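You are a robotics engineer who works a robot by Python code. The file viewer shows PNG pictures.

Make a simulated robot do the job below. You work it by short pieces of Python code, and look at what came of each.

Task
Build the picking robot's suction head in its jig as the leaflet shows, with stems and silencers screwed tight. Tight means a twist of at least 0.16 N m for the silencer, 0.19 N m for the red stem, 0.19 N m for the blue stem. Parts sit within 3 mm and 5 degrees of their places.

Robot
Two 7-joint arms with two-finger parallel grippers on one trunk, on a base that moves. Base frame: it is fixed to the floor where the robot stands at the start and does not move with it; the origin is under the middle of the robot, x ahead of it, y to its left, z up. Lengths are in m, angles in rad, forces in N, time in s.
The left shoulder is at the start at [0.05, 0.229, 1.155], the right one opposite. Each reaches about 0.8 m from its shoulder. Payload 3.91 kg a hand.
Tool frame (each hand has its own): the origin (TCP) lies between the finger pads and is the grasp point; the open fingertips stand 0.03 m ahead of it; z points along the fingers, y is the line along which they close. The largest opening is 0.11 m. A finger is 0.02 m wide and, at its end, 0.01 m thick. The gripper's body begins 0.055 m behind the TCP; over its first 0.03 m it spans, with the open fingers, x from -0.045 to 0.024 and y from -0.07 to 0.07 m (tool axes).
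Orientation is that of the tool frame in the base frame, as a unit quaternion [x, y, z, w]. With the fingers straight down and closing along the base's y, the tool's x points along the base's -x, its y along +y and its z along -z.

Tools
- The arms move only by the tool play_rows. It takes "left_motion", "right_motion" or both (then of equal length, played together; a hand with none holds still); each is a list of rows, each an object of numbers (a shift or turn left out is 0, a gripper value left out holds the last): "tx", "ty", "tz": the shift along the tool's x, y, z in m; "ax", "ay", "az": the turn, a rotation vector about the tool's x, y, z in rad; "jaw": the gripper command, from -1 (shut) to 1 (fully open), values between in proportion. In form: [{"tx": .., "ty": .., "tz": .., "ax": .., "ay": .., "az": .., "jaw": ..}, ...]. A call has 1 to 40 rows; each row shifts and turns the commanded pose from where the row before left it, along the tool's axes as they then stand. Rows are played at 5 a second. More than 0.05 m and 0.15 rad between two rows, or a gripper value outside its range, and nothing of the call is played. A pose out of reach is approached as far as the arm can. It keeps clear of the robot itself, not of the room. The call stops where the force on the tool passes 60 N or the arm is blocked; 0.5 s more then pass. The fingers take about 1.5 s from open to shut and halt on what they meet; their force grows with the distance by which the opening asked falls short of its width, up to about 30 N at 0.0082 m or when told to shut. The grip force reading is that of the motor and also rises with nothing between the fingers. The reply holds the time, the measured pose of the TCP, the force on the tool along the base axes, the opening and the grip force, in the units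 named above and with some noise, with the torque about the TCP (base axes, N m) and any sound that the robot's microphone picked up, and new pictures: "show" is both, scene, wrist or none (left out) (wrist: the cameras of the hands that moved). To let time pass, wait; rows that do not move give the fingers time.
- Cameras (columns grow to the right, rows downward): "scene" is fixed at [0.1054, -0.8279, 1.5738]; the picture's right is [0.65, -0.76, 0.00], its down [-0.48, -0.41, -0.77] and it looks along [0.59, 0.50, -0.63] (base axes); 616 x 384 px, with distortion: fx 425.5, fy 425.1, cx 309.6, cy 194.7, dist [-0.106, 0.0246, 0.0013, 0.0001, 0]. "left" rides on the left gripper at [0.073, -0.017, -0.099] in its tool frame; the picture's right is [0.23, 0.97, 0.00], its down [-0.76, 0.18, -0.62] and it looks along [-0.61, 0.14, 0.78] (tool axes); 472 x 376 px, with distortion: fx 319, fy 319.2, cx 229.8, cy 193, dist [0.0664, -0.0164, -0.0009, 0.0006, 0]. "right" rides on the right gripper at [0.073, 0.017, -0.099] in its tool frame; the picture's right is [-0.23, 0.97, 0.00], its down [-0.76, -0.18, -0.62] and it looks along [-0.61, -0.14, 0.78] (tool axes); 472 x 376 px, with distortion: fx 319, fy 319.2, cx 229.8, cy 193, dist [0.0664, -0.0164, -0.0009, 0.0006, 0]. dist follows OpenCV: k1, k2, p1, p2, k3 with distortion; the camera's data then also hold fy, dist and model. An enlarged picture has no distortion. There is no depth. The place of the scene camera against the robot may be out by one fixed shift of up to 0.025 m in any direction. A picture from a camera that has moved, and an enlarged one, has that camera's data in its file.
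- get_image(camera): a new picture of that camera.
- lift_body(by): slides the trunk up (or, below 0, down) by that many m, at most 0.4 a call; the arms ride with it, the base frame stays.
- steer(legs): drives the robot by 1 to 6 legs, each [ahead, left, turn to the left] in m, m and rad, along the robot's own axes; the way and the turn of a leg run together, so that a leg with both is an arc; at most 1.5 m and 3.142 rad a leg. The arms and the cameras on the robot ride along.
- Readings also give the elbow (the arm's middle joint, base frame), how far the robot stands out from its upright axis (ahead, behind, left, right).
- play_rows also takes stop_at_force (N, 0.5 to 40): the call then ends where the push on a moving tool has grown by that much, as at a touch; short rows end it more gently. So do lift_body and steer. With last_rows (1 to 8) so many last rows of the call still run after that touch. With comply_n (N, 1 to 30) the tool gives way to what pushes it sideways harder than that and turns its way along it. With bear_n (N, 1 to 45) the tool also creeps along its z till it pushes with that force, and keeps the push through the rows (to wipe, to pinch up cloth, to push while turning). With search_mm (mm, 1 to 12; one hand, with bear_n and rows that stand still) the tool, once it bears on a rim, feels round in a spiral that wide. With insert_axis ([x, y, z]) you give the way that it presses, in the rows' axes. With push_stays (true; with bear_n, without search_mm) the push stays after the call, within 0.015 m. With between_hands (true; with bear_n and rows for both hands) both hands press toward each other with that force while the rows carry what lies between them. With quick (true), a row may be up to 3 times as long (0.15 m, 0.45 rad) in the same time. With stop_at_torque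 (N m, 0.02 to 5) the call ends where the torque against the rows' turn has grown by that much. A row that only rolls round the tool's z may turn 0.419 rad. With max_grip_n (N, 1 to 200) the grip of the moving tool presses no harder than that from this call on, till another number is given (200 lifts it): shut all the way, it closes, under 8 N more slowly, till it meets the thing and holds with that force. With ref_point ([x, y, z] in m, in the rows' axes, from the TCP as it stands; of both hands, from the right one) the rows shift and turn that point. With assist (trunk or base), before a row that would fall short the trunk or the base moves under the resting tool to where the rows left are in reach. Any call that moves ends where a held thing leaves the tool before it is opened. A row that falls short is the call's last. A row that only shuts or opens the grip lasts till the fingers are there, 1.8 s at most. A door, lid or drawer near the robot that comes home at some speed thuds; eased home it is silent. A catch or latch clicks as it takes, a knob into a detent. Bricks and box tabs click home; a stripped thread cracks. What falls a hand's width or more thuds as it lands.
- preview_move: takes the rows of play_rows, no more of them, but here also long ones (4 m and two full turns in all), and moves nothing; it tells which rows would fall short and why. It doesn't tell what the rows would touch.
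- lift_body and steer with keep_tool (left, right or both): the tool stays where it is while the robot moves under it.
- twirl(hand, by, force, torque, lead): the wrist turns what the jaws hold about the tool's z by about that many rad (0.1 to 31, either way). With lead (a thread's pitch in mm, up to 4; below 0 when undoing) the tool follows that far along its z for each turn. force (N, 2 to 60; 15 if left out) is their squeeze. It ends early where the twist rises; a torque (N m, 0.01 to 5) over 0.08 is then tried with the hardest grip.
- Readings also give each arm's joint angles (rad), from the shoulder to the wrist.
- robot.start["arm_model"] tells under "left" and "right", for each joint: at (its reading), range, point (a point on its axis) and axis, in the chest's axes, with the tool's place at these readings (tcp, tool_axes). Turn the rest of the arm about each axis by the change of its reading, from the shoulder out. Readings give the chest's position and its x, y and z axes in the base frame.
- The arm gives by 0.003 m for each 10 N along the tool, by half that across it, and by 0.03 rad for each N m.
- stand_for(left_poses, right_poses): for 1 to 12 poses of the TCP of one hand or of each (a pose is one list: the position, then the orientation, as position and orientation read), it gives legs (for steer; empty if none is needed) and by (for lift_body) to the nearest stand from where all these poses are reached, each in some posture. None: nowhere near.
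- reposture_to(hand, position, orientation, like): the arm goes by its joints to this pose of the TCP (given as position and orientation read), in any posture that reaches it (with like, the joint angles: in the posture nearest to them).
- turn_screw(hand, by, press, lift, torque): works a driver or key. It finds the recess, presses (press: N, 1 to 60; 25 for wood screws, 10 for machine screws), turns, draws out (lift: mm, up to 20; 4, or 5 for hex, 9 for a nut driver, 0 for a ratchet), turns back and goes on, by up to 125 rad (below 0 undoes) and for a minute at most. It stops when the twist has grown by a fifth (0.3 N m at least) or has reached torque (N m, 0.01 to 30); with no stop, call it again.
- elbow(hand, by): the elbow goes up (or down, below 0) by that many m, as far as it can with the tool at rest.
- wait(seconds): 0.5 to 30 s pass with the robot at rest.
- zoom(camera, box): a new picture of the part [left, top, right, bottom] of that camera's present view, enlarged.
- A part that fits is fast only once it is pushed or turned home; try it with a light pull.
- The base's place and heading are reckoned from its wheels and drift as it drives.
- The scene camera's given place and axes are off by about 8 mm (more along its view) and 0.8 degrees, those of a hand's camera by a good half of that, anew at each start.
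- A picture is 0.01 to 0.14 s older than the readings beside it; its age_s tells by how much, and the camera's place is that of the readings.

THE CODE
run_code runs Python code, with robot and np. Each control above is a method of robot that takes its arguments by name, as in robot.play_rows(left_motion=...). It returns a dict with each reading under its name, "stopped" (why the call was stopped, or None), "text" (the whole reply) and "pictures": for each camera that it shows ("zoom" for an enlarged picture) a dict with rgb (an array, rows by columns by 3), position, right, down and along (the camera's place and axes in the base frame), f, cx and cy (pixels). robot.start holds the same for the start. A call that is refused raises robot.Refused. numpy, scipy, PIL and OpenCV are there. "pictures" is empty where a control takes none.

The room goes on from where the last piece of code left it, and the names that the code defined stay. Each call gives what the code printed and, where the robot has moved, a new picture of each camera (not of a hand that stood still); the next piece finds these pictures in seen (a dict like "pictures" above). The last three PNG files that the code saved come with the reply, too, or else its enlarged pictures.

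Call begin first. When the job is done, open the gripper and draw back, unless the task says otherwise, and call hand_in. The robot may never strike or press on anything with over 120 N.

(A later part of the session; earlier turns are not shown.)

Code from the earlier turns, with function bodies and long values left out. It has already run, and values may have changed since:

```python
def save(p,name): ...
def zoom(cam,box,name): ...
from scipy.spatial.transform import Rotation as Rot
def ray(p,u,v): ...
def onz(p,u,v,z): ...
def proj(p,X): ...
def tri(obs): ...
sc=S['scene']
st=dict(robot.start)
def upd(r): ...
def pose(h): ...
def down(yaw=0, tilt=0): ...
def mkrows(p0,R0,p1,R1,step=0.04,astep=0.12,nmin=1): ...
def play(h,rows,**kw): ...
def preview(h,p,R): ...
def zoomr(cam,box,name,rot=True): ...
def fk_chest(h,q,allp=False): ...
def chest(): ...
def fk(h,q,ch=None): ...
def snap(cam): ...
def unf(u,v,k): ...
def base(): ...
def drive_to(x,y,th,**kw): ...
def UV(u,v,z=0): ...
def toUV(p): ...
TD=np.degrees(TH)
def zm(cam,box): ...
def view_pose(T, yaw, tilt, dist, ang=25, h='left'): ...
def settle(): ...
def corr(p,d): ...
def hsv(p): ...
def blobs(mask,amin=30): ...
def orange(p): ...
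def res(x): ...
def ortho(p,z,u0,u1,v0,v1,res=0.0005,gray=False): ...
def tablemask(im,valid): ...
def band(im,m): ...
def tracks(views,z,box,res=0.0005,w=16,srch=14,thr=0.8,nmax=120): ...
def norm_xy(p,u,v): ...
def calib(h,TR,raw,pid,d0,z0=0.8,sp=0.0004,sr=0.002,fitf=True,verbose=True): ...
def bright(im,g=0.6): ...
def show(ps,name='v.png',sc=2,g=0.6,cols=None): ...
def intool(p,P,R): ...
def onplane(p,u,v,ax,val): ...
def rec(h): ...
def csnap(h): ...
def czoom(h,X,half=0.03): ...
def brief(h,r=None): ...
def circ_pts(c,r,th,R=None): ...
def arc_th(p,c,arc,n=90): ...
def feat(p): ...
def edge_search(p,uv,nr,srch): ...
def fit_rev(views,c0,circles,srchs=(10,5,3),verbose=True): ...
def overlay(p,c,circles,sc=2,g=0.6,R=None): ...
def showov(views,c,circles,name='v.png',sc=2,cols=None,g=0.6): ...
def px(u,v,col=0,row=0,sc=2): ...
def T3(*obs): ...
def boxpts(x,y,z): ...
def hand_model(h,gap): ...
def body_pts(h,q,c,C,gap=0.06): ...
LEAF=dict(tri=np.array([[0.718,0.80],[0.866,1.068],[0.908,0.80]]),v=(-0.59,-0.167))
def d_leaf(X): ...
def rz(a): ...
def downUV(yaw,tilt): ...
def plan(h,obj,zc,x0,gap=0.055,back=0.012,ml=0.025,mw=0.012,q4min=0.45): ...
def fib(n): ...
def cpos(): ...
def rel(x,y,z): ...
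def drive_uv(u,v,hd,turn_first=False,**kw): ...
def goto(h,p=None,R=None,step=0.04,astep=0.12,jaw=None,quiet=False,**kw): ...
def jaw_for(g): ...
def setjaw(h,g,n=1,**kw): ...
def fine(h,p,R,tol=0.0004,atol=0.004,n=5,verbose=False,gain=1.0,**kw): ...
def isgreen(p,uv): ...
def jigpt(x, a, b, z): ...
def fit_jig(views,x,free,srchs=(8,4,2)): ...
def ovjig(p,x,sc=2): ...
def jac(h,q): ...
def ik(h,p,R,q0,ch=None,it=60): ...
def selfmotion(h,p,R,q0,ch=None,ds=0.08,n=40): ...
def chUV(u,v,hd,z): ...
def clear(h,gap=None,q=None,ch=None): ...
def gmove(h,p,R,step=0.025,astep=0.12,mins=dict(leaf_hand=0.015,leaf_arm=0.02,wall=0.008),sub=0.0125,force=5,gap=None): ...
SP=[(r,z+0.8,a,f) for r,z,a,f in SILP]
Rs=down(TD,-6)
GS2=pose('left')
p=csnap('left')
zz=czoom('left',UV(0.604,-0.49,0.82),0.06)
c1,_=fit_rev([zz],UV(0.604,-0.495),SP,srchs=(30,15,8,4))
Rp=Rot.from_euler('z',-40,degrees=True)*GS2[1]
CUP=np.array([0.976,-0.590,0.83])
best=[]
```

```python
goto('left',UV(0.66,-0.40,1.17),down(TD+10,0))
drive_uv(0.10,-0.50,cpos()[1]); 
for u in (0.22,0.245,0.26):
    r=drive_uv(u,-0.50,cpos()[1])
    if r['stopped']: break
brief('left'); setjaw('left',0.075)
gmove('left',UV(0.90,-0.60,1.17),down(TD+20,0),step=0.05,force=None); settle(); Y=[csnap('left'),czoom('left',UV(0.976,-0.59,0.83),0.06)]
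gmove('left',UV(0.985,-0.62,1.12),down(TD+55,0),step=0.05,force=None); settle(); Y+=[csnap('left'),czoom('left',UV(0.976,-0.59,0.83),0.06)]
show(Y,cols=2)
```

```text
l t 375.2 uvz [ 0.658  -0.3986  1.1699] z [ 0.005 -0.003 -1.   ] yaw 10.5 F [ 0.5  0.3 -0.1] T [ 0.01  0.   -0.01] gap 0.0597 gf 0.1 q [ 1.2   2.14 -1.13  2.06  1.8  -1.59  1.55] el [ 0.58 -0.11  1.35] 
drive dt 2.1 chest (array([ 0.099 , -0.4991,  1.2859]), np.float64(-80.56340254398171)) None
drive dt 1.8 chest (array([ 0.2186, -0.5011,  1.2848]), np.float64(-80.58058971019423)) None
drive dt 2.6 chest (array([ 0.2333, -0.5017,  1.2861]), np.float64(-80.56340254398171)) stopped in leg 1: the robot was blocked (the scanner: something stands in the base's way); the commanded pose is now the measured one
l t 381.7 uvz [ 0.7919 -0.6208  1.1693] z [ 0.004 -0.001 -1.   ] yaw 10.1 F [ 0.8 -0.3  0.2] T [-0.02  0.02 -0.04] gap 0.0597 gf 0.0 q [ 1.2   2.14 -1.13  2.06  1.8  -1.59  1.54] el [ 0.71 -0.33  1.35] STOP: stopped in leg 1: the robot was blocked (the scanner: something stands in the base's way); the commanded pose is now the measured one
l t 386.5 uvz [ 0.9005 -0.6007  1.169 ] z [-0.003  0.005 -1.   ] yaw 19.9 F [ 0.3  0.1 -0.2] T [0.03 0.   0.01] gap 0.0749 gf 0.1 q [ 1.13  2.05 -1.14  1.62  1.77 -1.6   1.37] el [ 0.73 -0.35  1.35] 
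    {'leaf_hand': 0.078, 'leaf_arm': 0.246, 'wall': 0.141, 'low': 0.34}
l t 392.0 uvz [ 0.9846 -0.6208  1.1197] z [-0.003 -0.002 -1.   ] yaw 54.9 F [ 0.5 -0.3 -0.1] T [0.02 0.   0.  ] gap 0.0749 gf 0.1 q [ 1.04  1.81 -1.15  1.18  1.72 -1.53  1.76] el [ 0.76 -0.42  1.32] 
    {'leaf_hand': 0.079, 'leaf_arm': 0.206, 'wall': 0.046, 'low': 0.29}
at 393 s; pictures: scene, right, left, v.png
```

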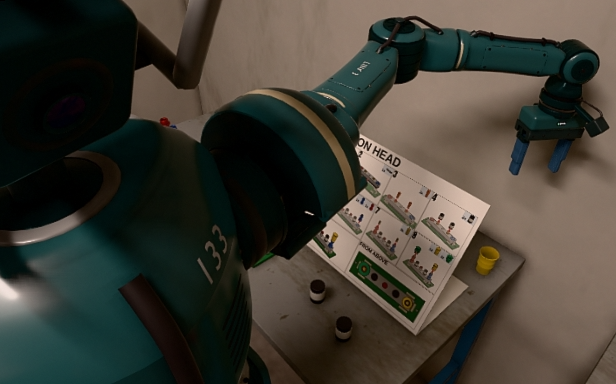

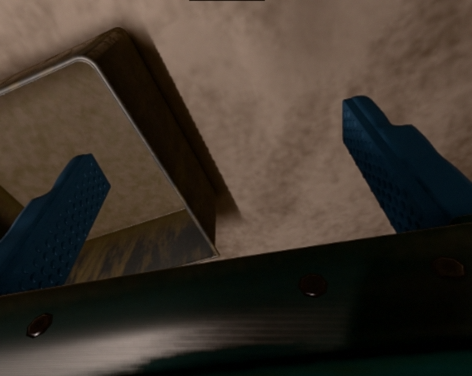

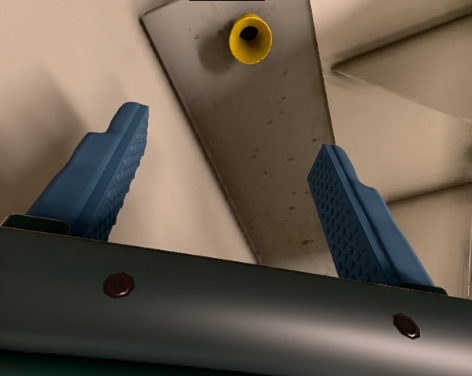

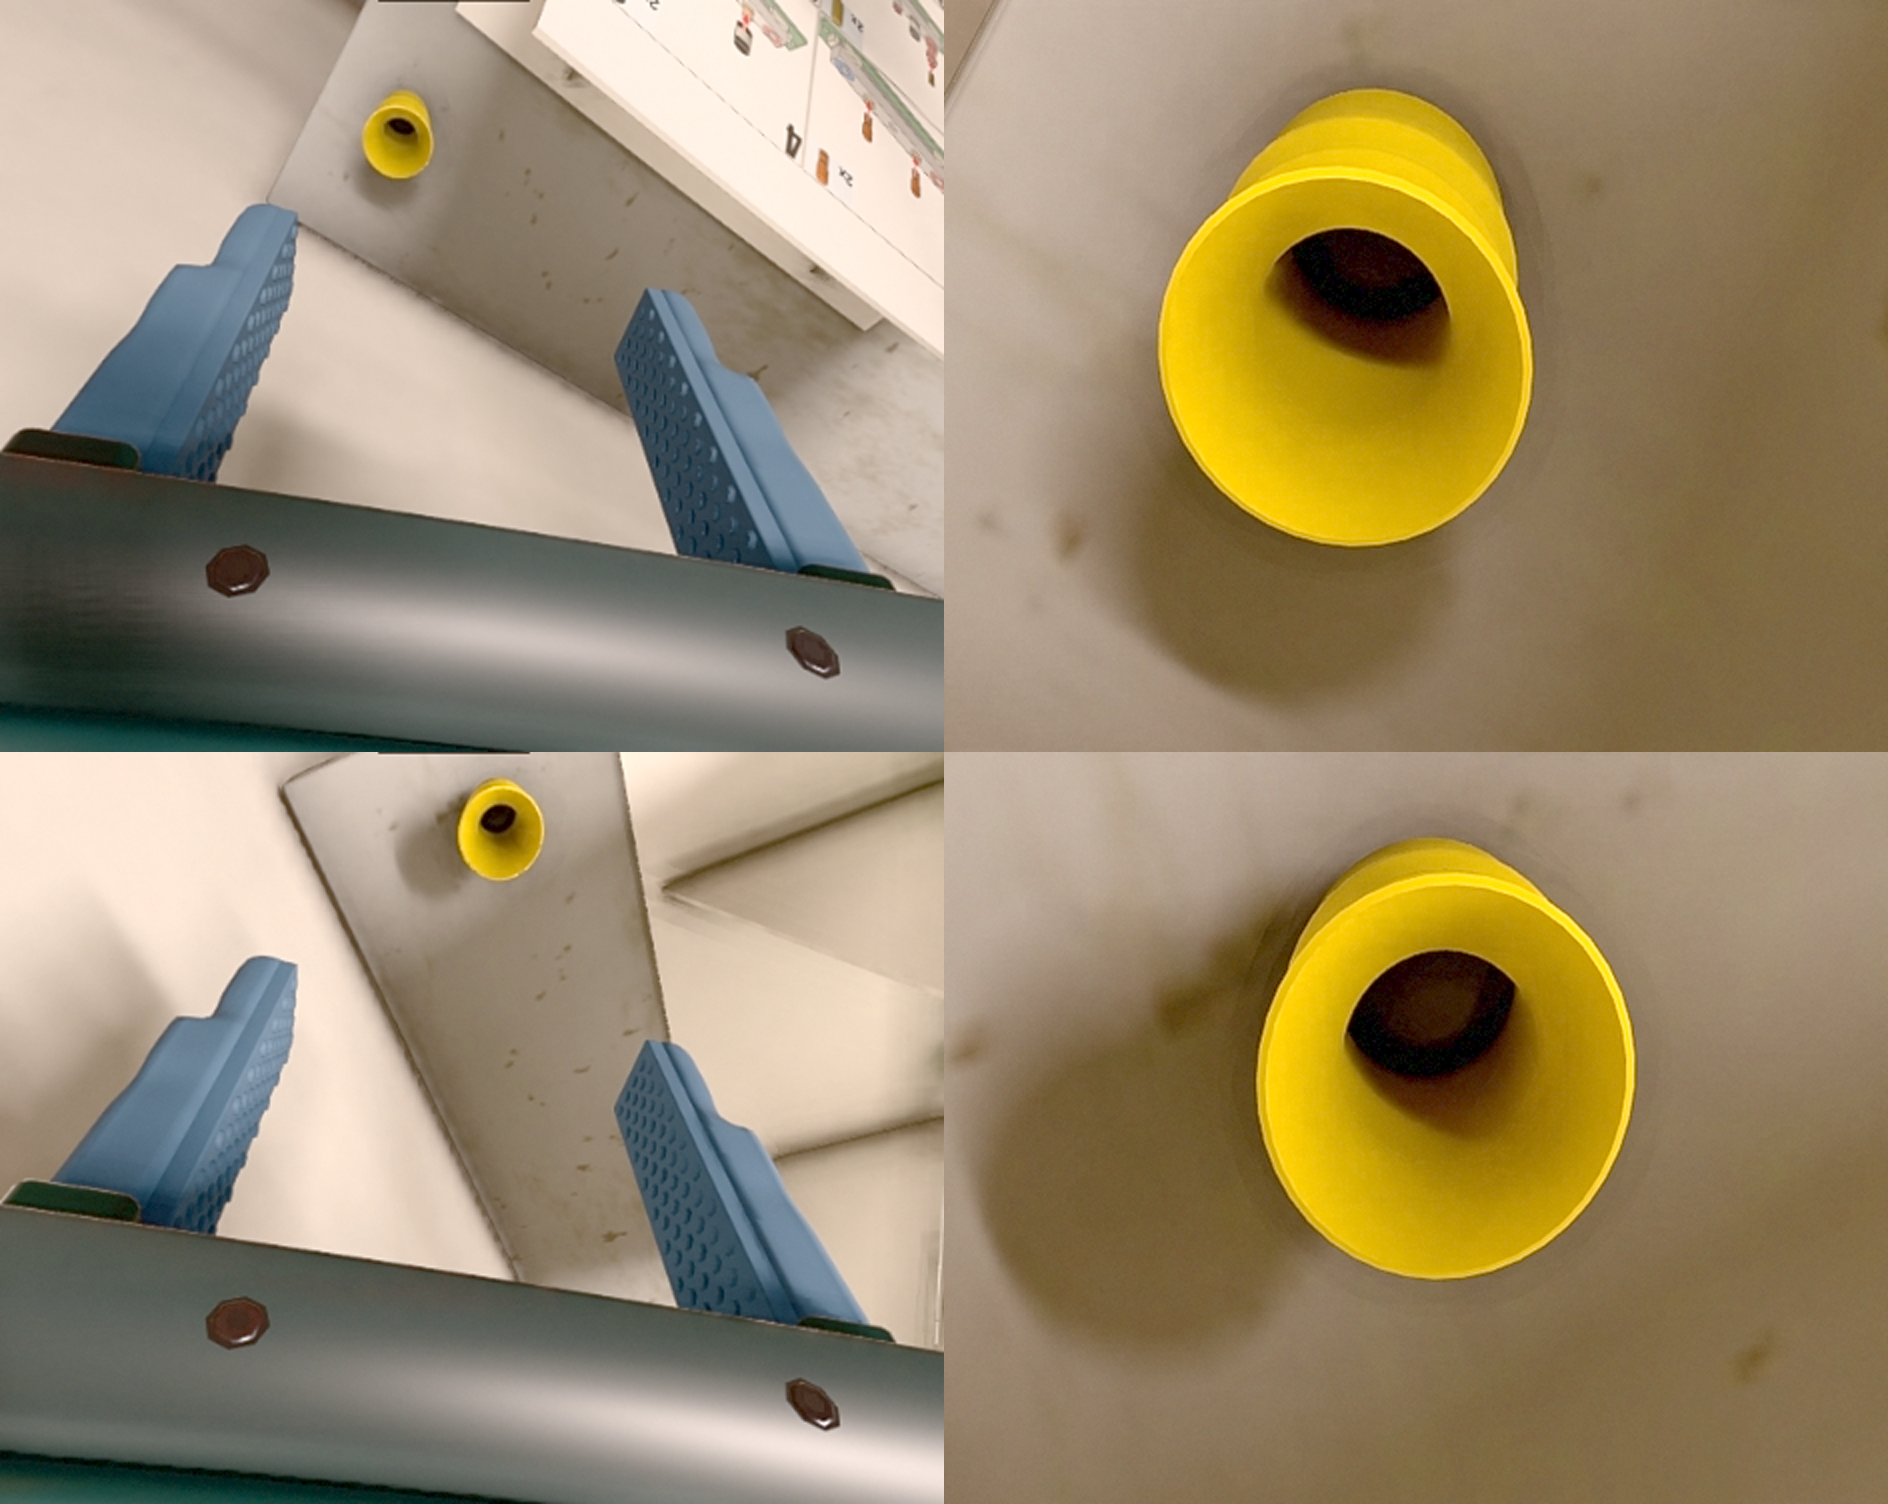

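```python
X=tri([(Y[1],*px(1346,357,1)),(Y[3],*px(1447,1075,1,1))])[0]; print(toUV(X))
cy_,ky=fit_rev([Y[1],Y[3]],X,[(0.024,X[2],'all','rz'),(0.0165,0.8,'near','r')],srchs=(10,5,3))
print('leaf top right',toUV(onz(Y[0],*px(533,36),1.062)))
u,v=proj(sc,UV(0.976,-0.58,0.84)); s_=zm('scene',[u-40,v-25,u+40,v+25]); show([s_])
R=down(TD+55,0); P=np.r_[cy_,0.862]
for q in selfmotion('left',P,R,ik('left',P,R,[1.0,1.5,-1.9,1.0,2.1,-0.8,1.5])[0],ds=0.4,n=4): print(q.round(2),clear('left',0.075,q))
```

```text
[ 0.9698 -0.6013  0.8606]
axis uv [ 0.9704 -0.6008] circles [(np.float64(0.0223), np.float64(0.8585)), (np.float64(0.0151), np.float64(0.8))] med res 1.03
leaf top right [ 0.8602 -0.6028  1.062 ]
[-0.08  1.46 -0.73  0.94  2.03 -0.87  1.6 ] {'leaf_hand': 0.021, 'leaf_arm': 0.023, 'wall': 0.06, 'low': 0.032}
[ 0.16  1.48 -1.03  0.94  2.1  -0.84  1.58] {'leaf_hand': 0.021, 'leaf_arm': 0.025, 'wall': 0.06, 'low': 0.032}
[ 0.42  1.49 -1.33  0.94  2.16 -0.82  1.57] {'leaf_hand': 0.021, 'leaf_arm': 0.026, 'wall': 0.06, 'low': 0.032}
[ 0.68  1.49 -1.63  0.94  2.21 -0.81  1.55] {'leaf_hand': 0.021, 'leaf_arm': 0.027, 'wall': 0.06, 'low': 0.032}
[ 0.94  1.49 -1.93  0.94  2.26 -0.79  1.53] {'leaf_hand': 0.021, 'leaf_arm': 0.028, 'wall': 0.06, 'low': 0.032}
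[ 1.19  1.48 -2.23  0.94  2.33 -0.77  1.51] {'leaf_hand': 0.021, 'leaf_arm': 0.029, 'wall': 0.06, 'low': 0.032}
[ 1.42  1.45 -2.53  0.94  2.43 -0.74  1.47] {'leaf_hand': 0.021, 'leaf_arm': 0.03, 'wall': 0.06, 'low': 0.032}
at 393 s; pictures: v.png
```

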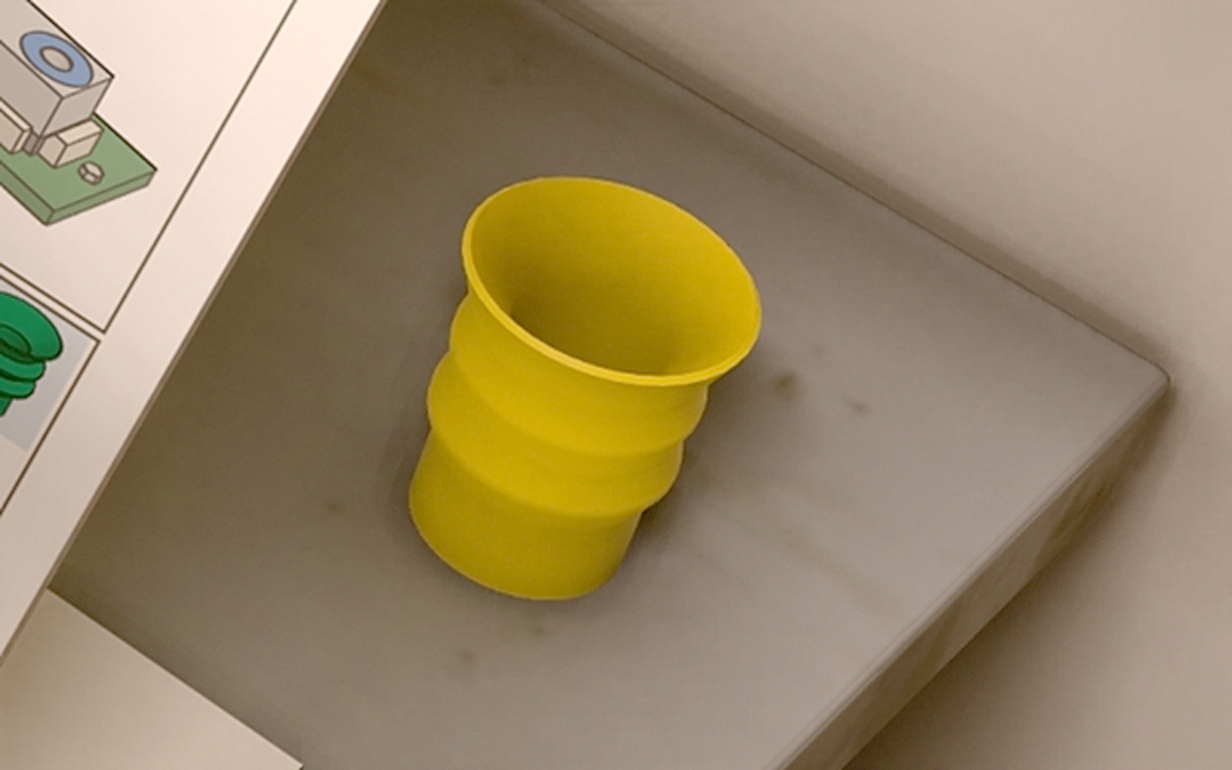

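```python
LEAF['tri']=np.array([[0.713,0.80],[0.863,1.063],[0.902,0.80]]); LEAF['v']=(-0.605,-0.178)
Ry=down(TD+40,0)
gmove('left',UV(0.985,-0.61,1.02),Ry,step=0.035)
gmove('left',UV(0.975,-0.603,0.93),Ry,step=0.03); settle()
Y.append(czoom('left',np.r_[cy_,0.84],0.05))
cy_,ky=fit_rev([Y[1],Y[3],Y[4]],cy_,[(0.0223,0.8585,'all','rz'),(0.0151,0.8,'near','r')],srchs=(10,5,3)); showov([Y[4]],cy_,ky)
cy_,_=fit_rev([Y[4]],cy_,[(r,z,a,'') for r,z,a,_ in ky],srchs=(5,3))
gmove('left',np.r_[cy_,0.872],Ry,step=0.015,sub=0.005); print(toUV(pose('left')[0]-np.r_[cy_,0.872]))
```

```text
l t 397.8 uvz [ 0.9842 -0.6099  1.0197] z [ 0.007 -0.001 -1.   ] yaw 39.8 F [ 0.1  0.  -0.4] T [0.03 0.01 0.01] gap 0.0749 gf 0.0 q [ 0.98  1.77 -1.44  1.18  1.86 -1.21  1.46] el [ 0.77 -0.43  1.31] 
    {'leaf_hand': 0.066, 'leaf_arm': 0.143, 'wall': 0.053, 'low': 0.191}
l t 403.1 uvz [ 0.9765 -0.6027  0.9302] z [ 0.002  0.001 -1.   ] yaw 40.0 F [-0.5  0.   0. ] T [ 0.03  0.02 -0.01] gap 0.0749 gf 0.0 q [ 0.88  1.65 -1.64  1.1   2.02 -0.95  1.4 ] el [ 0.77 -0.45  1.29] 
    {'leaf_hand': 0.045, 'leaf_arm': 0.074, 'wall': 0.061, 'low': 0.1}
axis uv [ 0.9706 -0.6008] circles [(np.float64(0.0217), np.float64(0.859)), (np.float64(0.0156), np.float64(0.8))] med res 1.17
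axis uv [ 0.9699 -0.6013] circles [(np.float64(0.0217), np.float64(0.859)), (np.float64(0.0156), np.float64(0.8))] med res 0.72
l t 407.9 uvz [ 0.9694 -0.6024  0.8734] z [-0.003  0.005 -1.   ] yaw 40.5 F [0.1 0.4 0.7] T [-0.02 -0.01  0.03] gap 0.0749 gf 0.0 q [ 0.79  1.52 -1.72  0.98  2.17 -0.82  1.34] el [ 0.78 -0.48  1.26] 
    {'leaf_hand': 0.03, 'leaf_arm': 0.036, 'wall': 0.067, 'low': 0.043}
[-0.0005 -0.0011  0.0014]
at 408 s; pictures: scene, left, v.png
```

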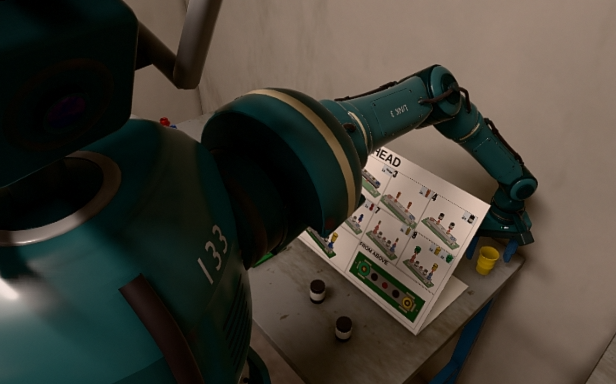

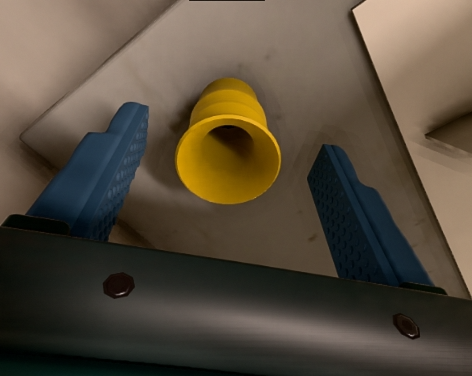

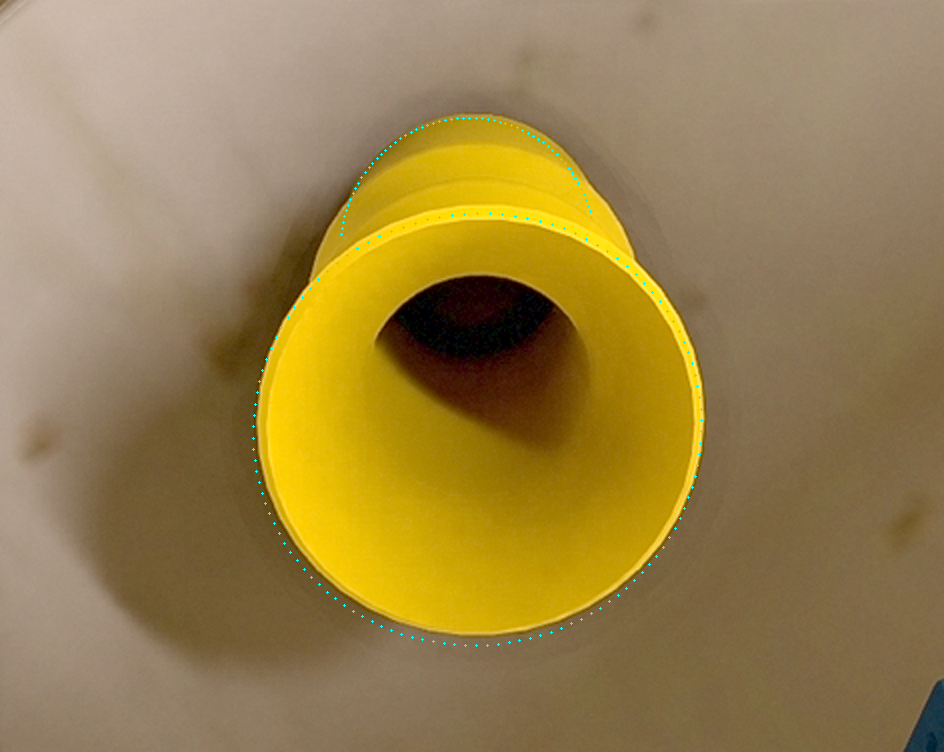

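```python
r=play('left',[{'jaw':-1}],max_grip_n=10); upd(robot.wait(seconds=0.7)); brief('left'); GY=pose('left')
gmove('left',UV(0.975,-0.605,0.93),Ry,step=0.015,force=None)
```

```text
l t 411.5 uvz [ 0.9694 -0.6011  0.8723] z [-0.006 -0.001 -1.   ] yaw 40.5 F [ 0.9 -0.3  0.1] T [ 0.02  0.   -0.02] gap 0.0425 gf 8.7 q [ 0.78  1.52 -1.72  0.98  2.19 -0.83  1.32] el [ 0.78 -0.48  1.26] 
l t 414.7 uvz [ 0.9738 -0.6052  0.9311] z [-0.001  0.006 -1.   ] yaw 39.8 F [ 0.6 -0.6  0. ] T [-0.    0.03 -0.01] gap 0.0425 gf 8.9 q [ 0.86  1.65 -1.6   1.1   2.01 -0.96  1.4 ] el [ 0.77 -0.46  1.28] 
    {'leaf_hand': 0.044, 'leaf_arm': 0.075, 'wall': 0.062, 'low': 0.101}
at 415 s; pictures: scene, left
```

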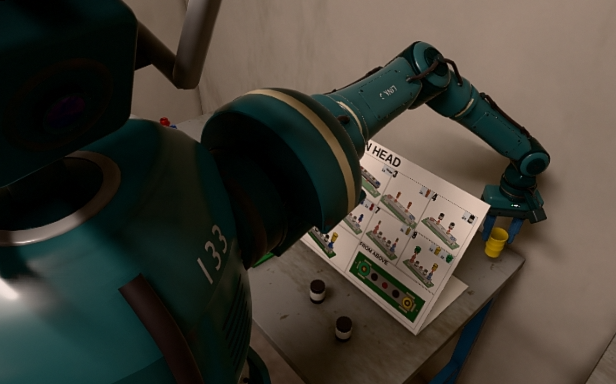

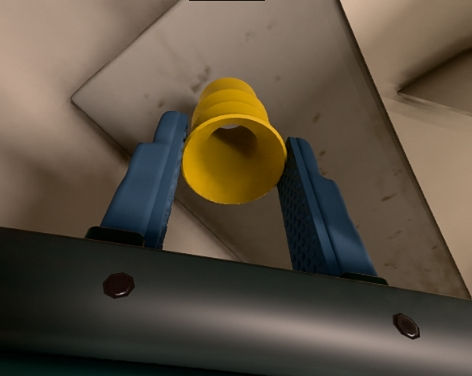

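```python
gmove('left',UV(0.98,-0.62,1.05),Ry,step=0.04,force=None)
gmove('left',UV(0.975,-0.62,1.19),Ry,step=0.04,force=None)
goto('left',UV(0.76,-0.70,1.19),down(TD+0,0),step=0.02)
drive_uv(0.10,-0.50,cpos()[1]); drive_uv(0.10,-0.06,cpos()[1])
goto('left',rel(0.36,0.30,1.19),down(TD-50,0),step=0.02)
drive_uv(0.10,-0.06,0); r=drive_uv(0.20,-0.05,0); brief('left'); brief('right')
```

```text
l t 418.3 uvz [ 0.9782 -0.6208  1.0516] z [-0.001  0.006 -1.   ] yaw 39.7 F [-0.3  0.1 -0.7] T [ 0.01 -0.01 -0.01] gap 0.0425 gf 9.0 q [ 0.97  1.79 -1.31  1.21  1.8  -1.32  1.51] el [ 0.76 -0.43  1.31] 
    {'leaf_hand': 0.075, 'leaf_arm': 0.164, 'wall': 0.057, 'low': 0.222}
l t 422.6 uvz [ 0.9748 -0.6205  1.1907] z [ 0.001  0.003 -1.   ] yaw 39.8 F [-0.9  1.6 -1.1] T [-0.    0.01  0.  ] gap 0.0425 gf 8.2 q [ 1.13  1.8  -0.96  1.19  1.6  -1.77  1.52] el [ 0.76 -0.41  1.32] 
    {'leaf_hand': 0.128, 'leaf_arm': 0.204, 'wall': 0.061, 'low': 0.359}
l t 425.4 uvz [ 0.7599 -0.7006  1.191 ] z [-0.002 -0.    -1.   ] yaw 0.0 F [-0.2 -0.  -0.8] T [-0.01 -0.   -0.02] gap 0.0424 gf 9.1 q [ 1.2   1.84 -0.96  2.01  1.78 -1.76  1.63] el [ 0.76 -0.4   1.32] 
drive dt 2.1 chest (array([ 0.1003, -0.4998,  1.2858]), np.float64(-80.62642261889548)) None
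drive dt 2.8 chest (array([ 0.1036, -0.0627,  1.2858]), np.float64(-80.76965425536343)) None
l t 433.0 uvz [ 0.4588 -0.3685  1.1929] z [-0.001 -0.004 -1.   ] yaw -50.0 F [ 0.7 -0.4 -0.4] T [ 0.01  0.   -0.04] gap 0.0424 gf 8.6 q [ 1.38  1.2  -1.    2.12  1.72 -1.94  1.47] el [ 0.64 -0.15  1.27] 
drive dt 3.8 chest (array([ 0.1031, -0.0606,  1.2837]), np.float64(0.4509379981740729)) None
drive dt 1.5 chest (array([ 0.2017, -0.0514,  1.2841]), np.float64(0.35206346355198903)) None
l t 438.3 uvz [0.5571 0.2525 1.1914] z [ 0.003 -0.001 -1.   ] yaw 31.1 F [ 1.  -0.  -0.8] T [-0.01  0.02  0.02] gap 0.0424 gf 8.5 q [ 1.38  1.2  -1.    2.12  1.72 -1.94  1.47] el [0.37 0.46 1.27] 
r t 438.3 uvz [ 0.5039 -0.2886  1.1823] z [ 0.004  0.004 -1.   ] yaw -19.8 F [ 0.2  0.  -0.9] T [ 0.   -0.01  0.01] gap 0.1098 gf 0.0 q [ 1.48  1.15 -1.09  2.37 -1.31  1.87 -1.54] el [ 0.4  -0.56  1.28]
at 438 s; pictures: scene, right, left
```

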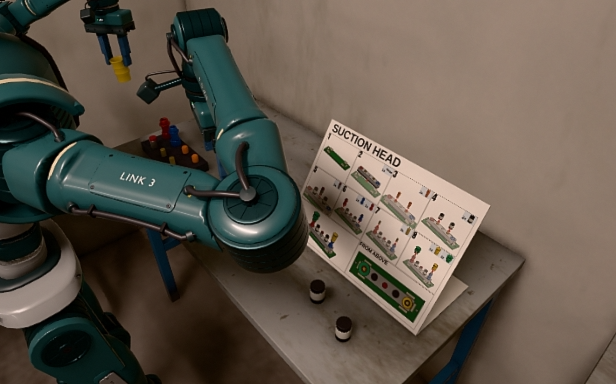

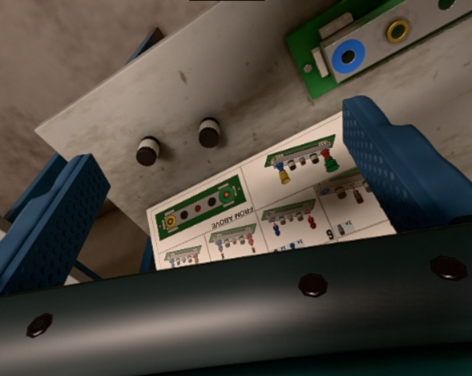

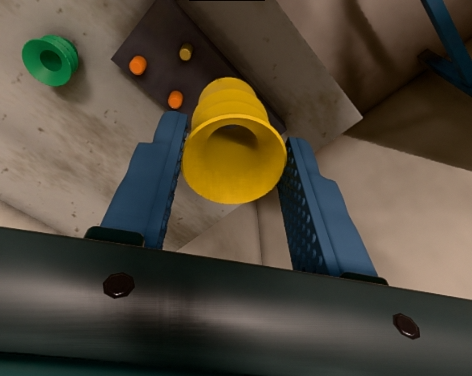

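```python
upd(robot.lift_body(by=-0.08)); print(cpos())
LEAF['tri']=np.array([[0.713,0.80],[0.866,1.065],[0.905,0.80]]); LEAF['v']=(-0.605,-0.16)
Rp=Rot.from_euler('z',-40,degrees=True)*GY[1]
goto('left',UV(0.70,0.08,1.05),Rp,step=0.025)
goto('left',UV(0.76,0.01,0.95),Rp,step=0.02); settle(); p=csnap('left')
print('green',toUV(onz(seen['left'],47,62,0.86)))
goto('left',UV(0.76,0.01,0.885),Rp,step=0.01)
```

```text
(array([ 0.2003, -0.0515,  1.2012]), np.float64(0.35206346355198903))
l t 442.9 uvz [0.7008 0.0799 1.0511] z [-0.002  0.006 -1.   ] yaw 0.5 F [ 0.   0.5 -0.5] T [ 0.01  0.01 -0.02] gap 0.0424 gf 8.2 q [ 1.49  0.52 -1.36  1.55  1.5  -1.75  1.02] el [0.52 0.32 1.19] 
l t 444.8 uvz [0.7602 0.0093 0.9504] z [-0.004  0.006 -1.   ] yaw 0.5 F [ 0.6  0.1 -0.2] T [-0.01 -0.03  0.01] gap 0.0424 gf 9.0 q [ 1.36  0.21 -1.44  1.09  1.35 -1.56  0.87] el [0.55 0.22 1.15] 
green [0.7622 0.1237 0.86  ]
l t 447.0 uvz [0.7587 0.0113 0.8835] z [-0.006  0.005 -1.   ] yaw 0.4 F [-0.5 -0.7 -0.3] T [ 0.02  0.01 -0.01] gap 0.0424 gf 8.7 q [ 1.27  0.18 -1.48  1.    1.3  -1.45  0.83] el [0.55 0.21 1.12]
at 447 s; pictures: scene, right, left
```

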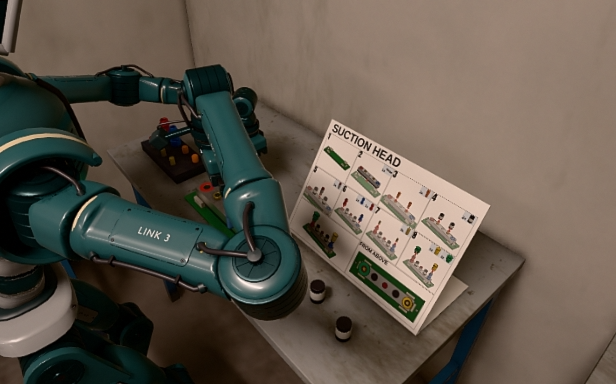

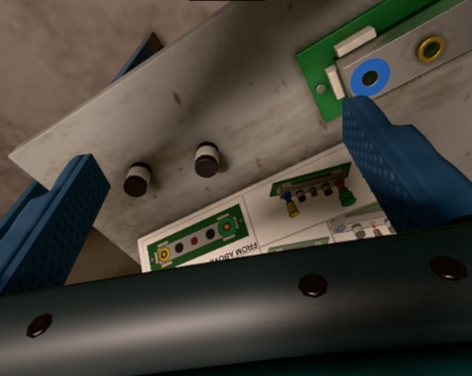

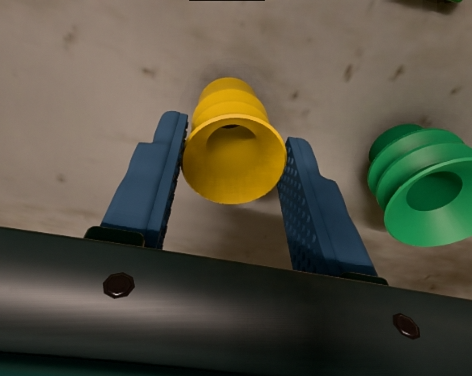

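```python
r=goto('left',UV(0.76,0.01,0.869),Rp,step=0.002,stop_at_force=2.5)
setjaw('left',0.07); settle()
goto('left',pose('left')[0]+[0,0,0.07],step=0.012,quiet=True)
play('left',[{'jaw':1}],max_grip_n=200)
RV=[]
T=UV(0.67,0.30,0.85)
for yaw,tilt,dist in [(0,-12,0.30),(-75,0,0.28),(60,0,0.28)]:
    p,R=view_pose(T,TD+yaw,tilt,dist,ang=26); print(toUV(p))
    goto('left',p+[0,0,0.0],R); settle(); RV.append(csnap('left'))
show(RV,cols=2)
```

```text
l t 449.3 uvz [0.7599 0.0096 0.8731] z [-0.004  0.006 -1.   ] yaw 0.5 F [0.6 0.7 0.8] T [ 0.02  0.02 -0.03] gap 0.0424 gf 8.6 q [ 1.25  0.16 -1.48  0.96  1.29 -1.43  0.82] el [0.54 0.21 1.11] STOP: stopped in row 8 (left hand): the force on the tool changed by as much as was asked; the commanded pose now lies on the row's line, as far along as the tool got
[0.5776 0.299  1.0043]
l t 455.4 uvz [0.5767 0.2989 1.0062] z [ 0.21  -0.002 -0.978] yaw -0.2 F [ 0.2 -0.7 -0.1] T [0.02 0.01 0.02] gap 0.1099 gf 0.1 q [ 1.28  1.46 -1.3   2.2   1.39 -1.42  0.74] el [0.3  0.48 1.19] 
[0.6574 0.3479 1.0022]
l t 458.7 uvz [0.6576 0.3469 1.0029] z [ 0.003 -0.002 -1.   ] yaw -75.0 F [0.2 0.3 0.4] T [ 0.   -0.01 -0.01] gap 0.1099 gf 0.1 q [ 1.32  1.19 -1.3   1.66  1.48 -1.61 -0.86] el [0.38 0.46 1.18] 
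[0.645  0.2572 1.0022]
l t 463.5 uvz [0.6446 0.2566 1.0015] z [-0.     0.007 -1.   ] yaw 60.3 F [-0.4 -0.9  0.6] T [ 0.05 -0.    0.  ] gap 0.1099 gf 0.0 q [ 1.29  1.07 -1.27  1.83  1.45 -1.66  1.78] el [0.41 0.44 1.17]
at 464 s; pictures: scene, left, v.png
```

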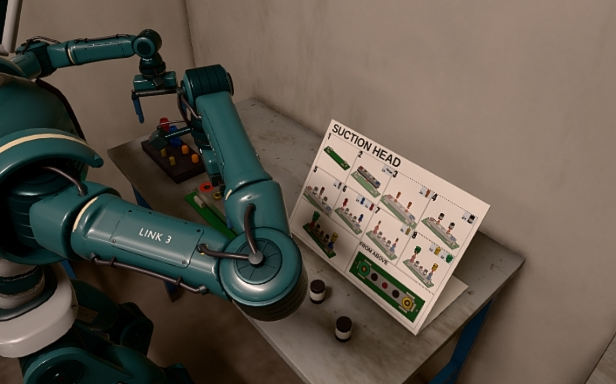

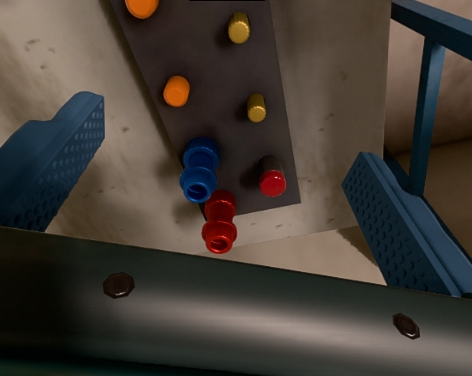

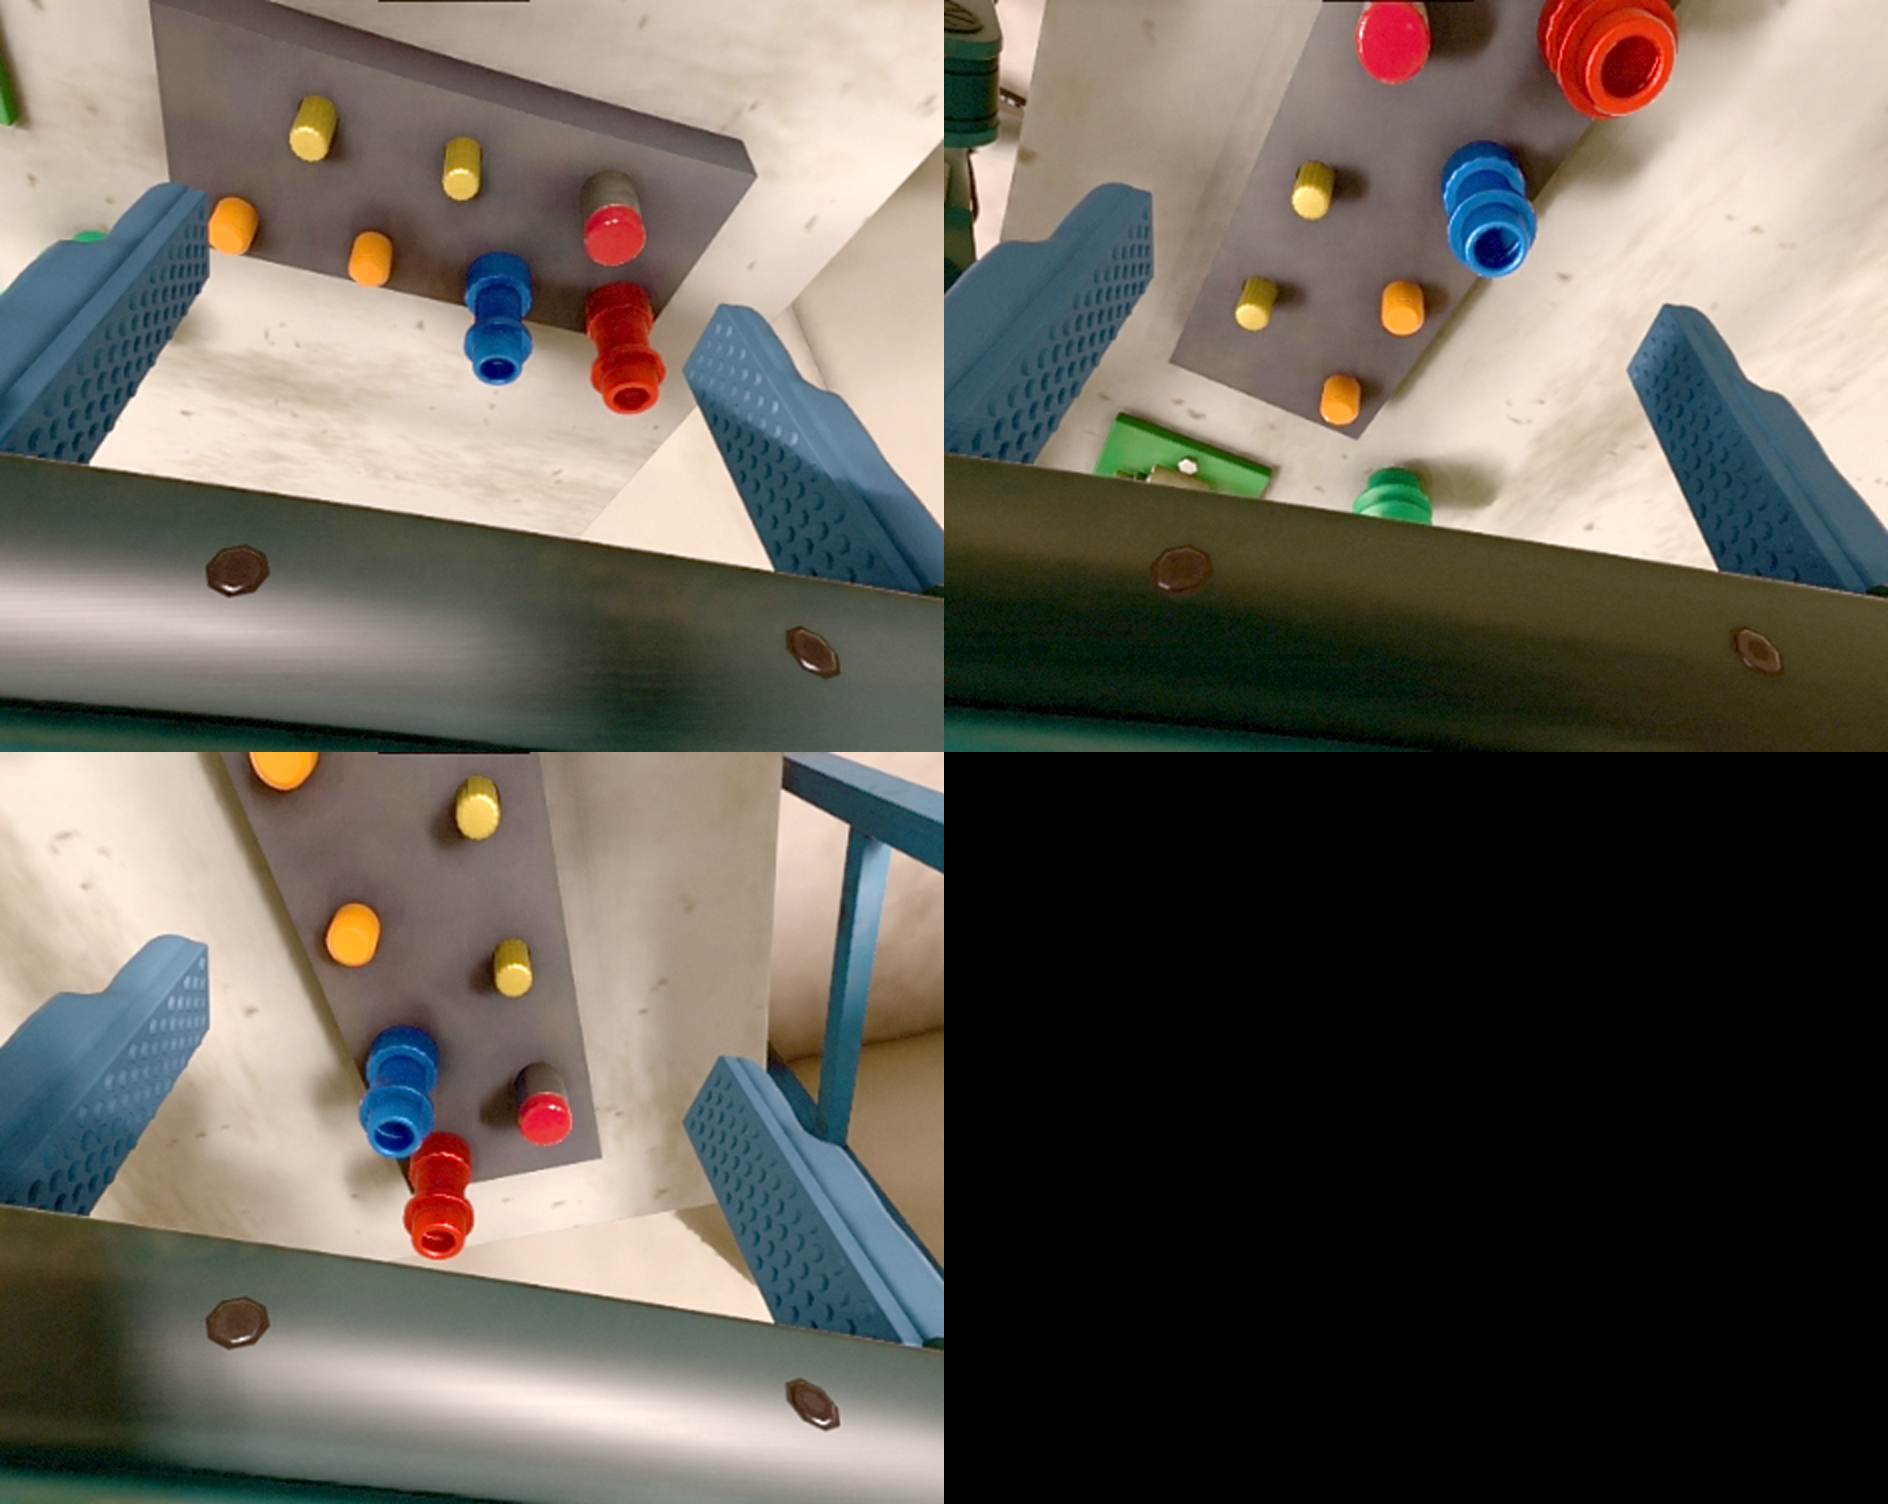

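```python
PT={}
for n,o in dict(or1=[(231,233),(1340,406),None],or2=[(369,267),(1402,317),(351,945)],f1=[(310,143),(1252,313),(477,820)],f2=[(461,182),(1311,202),(513,979)],sens=[(615,238),(1391,48),(545,1122)],blue=[(498,367),(1496,248),(394,1134)],red=[(631,396),(1630,65),(438,1240)]).items():
    obs=[(RV[i],*px(*o[i],*[(0,0),(1,0),(0,1)][i])) for i in range(3) if o[i]]
    PT[n],e=T3(*obs); print(n,PT[n],e)
print('rack top',T3((RV[0],*px(756,177)),(RV[2],*px(602,1158,0,1))))
PV={k:[] for k in range(5)}
port0=[UV(0.6283-0.0009*k,0.0583-0.05645*k,0.851+(0.008 if k in(1,3) else 0)) for k in range(5)]
goto('left',UV(0.62,0.1,1.02),down(TD,0),quiet=True)
for pp,yaw in ((UV(0.575,0.025,0.98),0),(UV(0.575,-0.125,0.98),0),(UV(0.625,0.07,0.97),-90),(UV(0.625,-0.05,0.97),-90),(UV(0.625,-0.17,0.97),90),(UV(0.625,-0.05,0.97),90)):
    goto('left',pp,down(TD+yaw,0)); settle(); f=csnap('left')
    for k in range(5):
        u,v=proj(f,port0[k])
        if 130<u<320 and 30<v<205: PV[k].append(czoom('left',port0[k],0.04))
print([len(v) for v in PV.values()])
show([p for k in range(5) for p in PV[k]],sc=1,cols=4)
```

```text
or1 [0.694  0.2064 0.8438] [0.4 0.4]
or2 [0.6947 0.2724 0.8485] [1.9 0.5 1.6]
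f1 [0.6343 0.2436 0.8522] [1.9 1.  1.1]
f2 [0.6368 0.3042 0.8518] [1.3 0.6 1. ]
sens [0.6388 0.3699 0.8649] [0.9 0.7 0.7]
blue [0.6976 0.3369 0.8926] [1.  0.6 0.6]
red [0.7    0.4021 0.8929] [1.2 0.8 0.6]
rack top (array([0.616 , 0.427 , 0.8337]), array([0.8, 0.8]))
l t 467.4 uvz [0.5758 0.0255 0.9799] z [ 0.002  0.002 -1.   ] yaw 0.4 F [ 0.7 -0.3  0.2] T [ 0.01  0.02 -0.03] gap 0.1099 gf 0.1 q [ 1.28  0.52 -1.37  2.    1.36 -1.72  1.44] el [0.52 0.32 1.13] 
l t 469.2 uvz [ 0.575  -0.127   0.9802] z [ 0.  0. -1.] yaw 0.0 F [ 0.4  0.4 -0.8] T [-0.01  0.03 -0.03] gap 0.1099 gf 0.0 q [ 1.31  0.03 -1.42  1.63  1.32 -1.72  1.55] el [0.55 0.17 1.13] 
l t 472.8 uvz [0.6259 0.0714 0.9697] z [-0.001 -0.002 -1.   ] yaw -90.5 F [0.6 0.1 0.6] T [0.02 0.02 0.01] gap 0.1099 gf 0.1 q [ 1.35  0.63 -1.46  1.87  1.4  -1.6  -0.36] el [0.51 0.35 1.15] 
l t 474.6 uvz [ 0.6253 -0.0507  0.9713] z [-0.003  0.003 -1.   ] yaw -90.2 F [-0.7 -0.2 -0.7] T [-0.04 -0.03  0.  ] gap 0.1099 gf 0.0 q [ 1.39  0.26 -1.49  1.65  1.4  -1.62 -0.2 ] el [0.55 0.24 1.15] 
l t 480.5 uvz [ 0.6252 -0.158   0.9704] z [ 0.002 -0.001 -1.   ] yaw 106.9 F [0.  0.6 0.4] T [ 0.02 -0.01  0.01] gap 0.1099 gf 0.1 q [ 1.52 -0.09 -1.66  1.32  1.54 -1.48 -3.01] el [0.56 0.13 1.19] 
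Traceback (most recent call last):
  File "code73", line 11, in <module>
    goto('left',pp,down(TD+yaw,0)); settle(); f=csnap('left')
    ~~~~^^^^^^^^^^^^^^^^^^^^^^^^^^
  File "code41", line 13, in goto
    if bad: raise RuntimeError('fell short %.3f m %.3f rad: '%(e,a)+r['text'][-400:])
            ^^^^^^^^^^^^^^^^^^^^^^^^^^^^^^^^^^^^^^^^^^^^^^^^^^^^^^^^^^^^^^^^^^^^^^^^^
RuntimeError: fell short 0.012 m 0.295 rad: 7, -1.33, 1.873, -1.539]
right_elbow: [0.3074, -0.6089, 1.1979]
left joints allow a turn about the tool's z of: [0.0, -5.934]
trunk travel left (down, up): [-0.426, 0.077]
robot x, y, heading: [0.1875, -0.0836, -0.152]
stands out: [0.494, 0.295, 0.295, 0.57]
chest position: [0.1904, -0.0817, 1.2085]
chest axes: [[0.9889, -0.1483, -0.0003], [0.1483, 0.9889, 0.0], [0.0003, 0.0, 1.0]]
stops so far: 2
at 480 s; pictures: scene, left, 601_zoom.png, 606_zoom.png, 608_zoom.png
```

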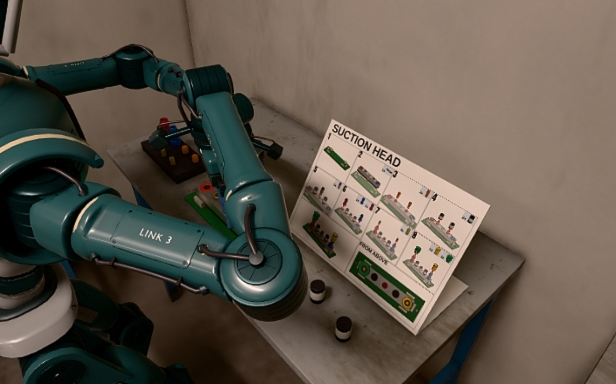

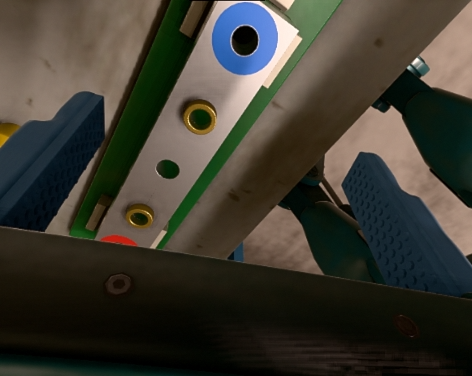

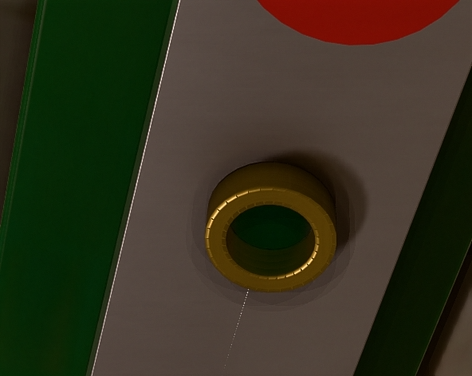

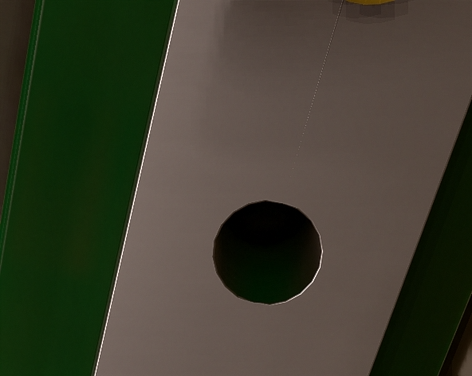

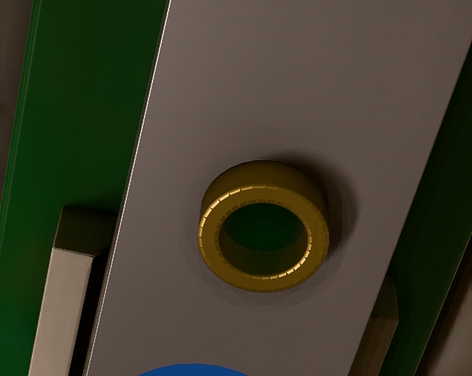

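```python
_goto=goto
def goto(h,p=None,R=None,**kw):
    p0,R0=pose(h)
    if R is not None:
        rv=(R0.inv()*R).as_rotvec(); sg=-1 if h=='left' else 1
        q7=st[h+'_joint angles'][6]+sg*rv[2]
        if abs(q7)>2.95 and abs(rv[2])>1.0:
            alt=rv[2]-np.sign(rv[2])*2*np.pi
            if abs(st[h+'_joint angles'][6]+sg*alt)<2.95:
                p1=p0 if p is None else np.array(p,float)
                for fr in (1/3,2/3): _goto(h,p0+(p1-p0)*fr,R0*Rot.from_rotvec([0,0,alt*fr]),**{**kw,'quiet':True})
    return _goto(h,p,R,**kw)
def grab_ports():
    settle(); f=csnap('left')
    for k in range(5):
        u,v=proj(f,port0[k])
        if 130<u<320 and 25<v<205: PV[k].append(czoom('left',port0[k],0.04))
port0=[UV(0.635-0.0005*k,0.045-0.05645*k,0.851+(0.008 if k in(1,3) else 0)) for k in range(5)]
grab_ports()
goto('left',UV(0.66,-0.12,0.97),down(TD-190,0)); grab_ports()
goto('left',UV(0.66,0.02,0.97),down(TD-190,0)); grab_ports()
print([len(v) for v in PV.values()])
show([p for k in range(5) for p in PV[k]],sc=1,cols=4)
```

```text
l t 483.4 uvz [ 0.6597 -0.1203  0.9719] z [-0.    -0.002 -1.   ] yaw 170.0 F [-0.4  0.   0.1] T [ 0.02 -0.01  0.  ] gap 0.1099 gf 0.1 q [ 1.52  0.   -1.66  1.3   1.55 -1.47 -2.02] el [0.56 0.16 1.19] 
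l t 485.2 uvz [0.6594 0.0205 0.9675] z [ 0.002 -0.004 -1.   ] yaw 169.9 F [ 0.1  0.2 -0.4] T [-0.    0.01 -0.01] gap 0.1099 gf 0.0 q [ 1.53  0.44 -1.68  1.66  1.52 -1.44 -2.1 ] el [0.54 0.29 1.2 ] 
[3, 3, 4, 4, 3]
at 486 s; pictures: scene, left, v.png
```

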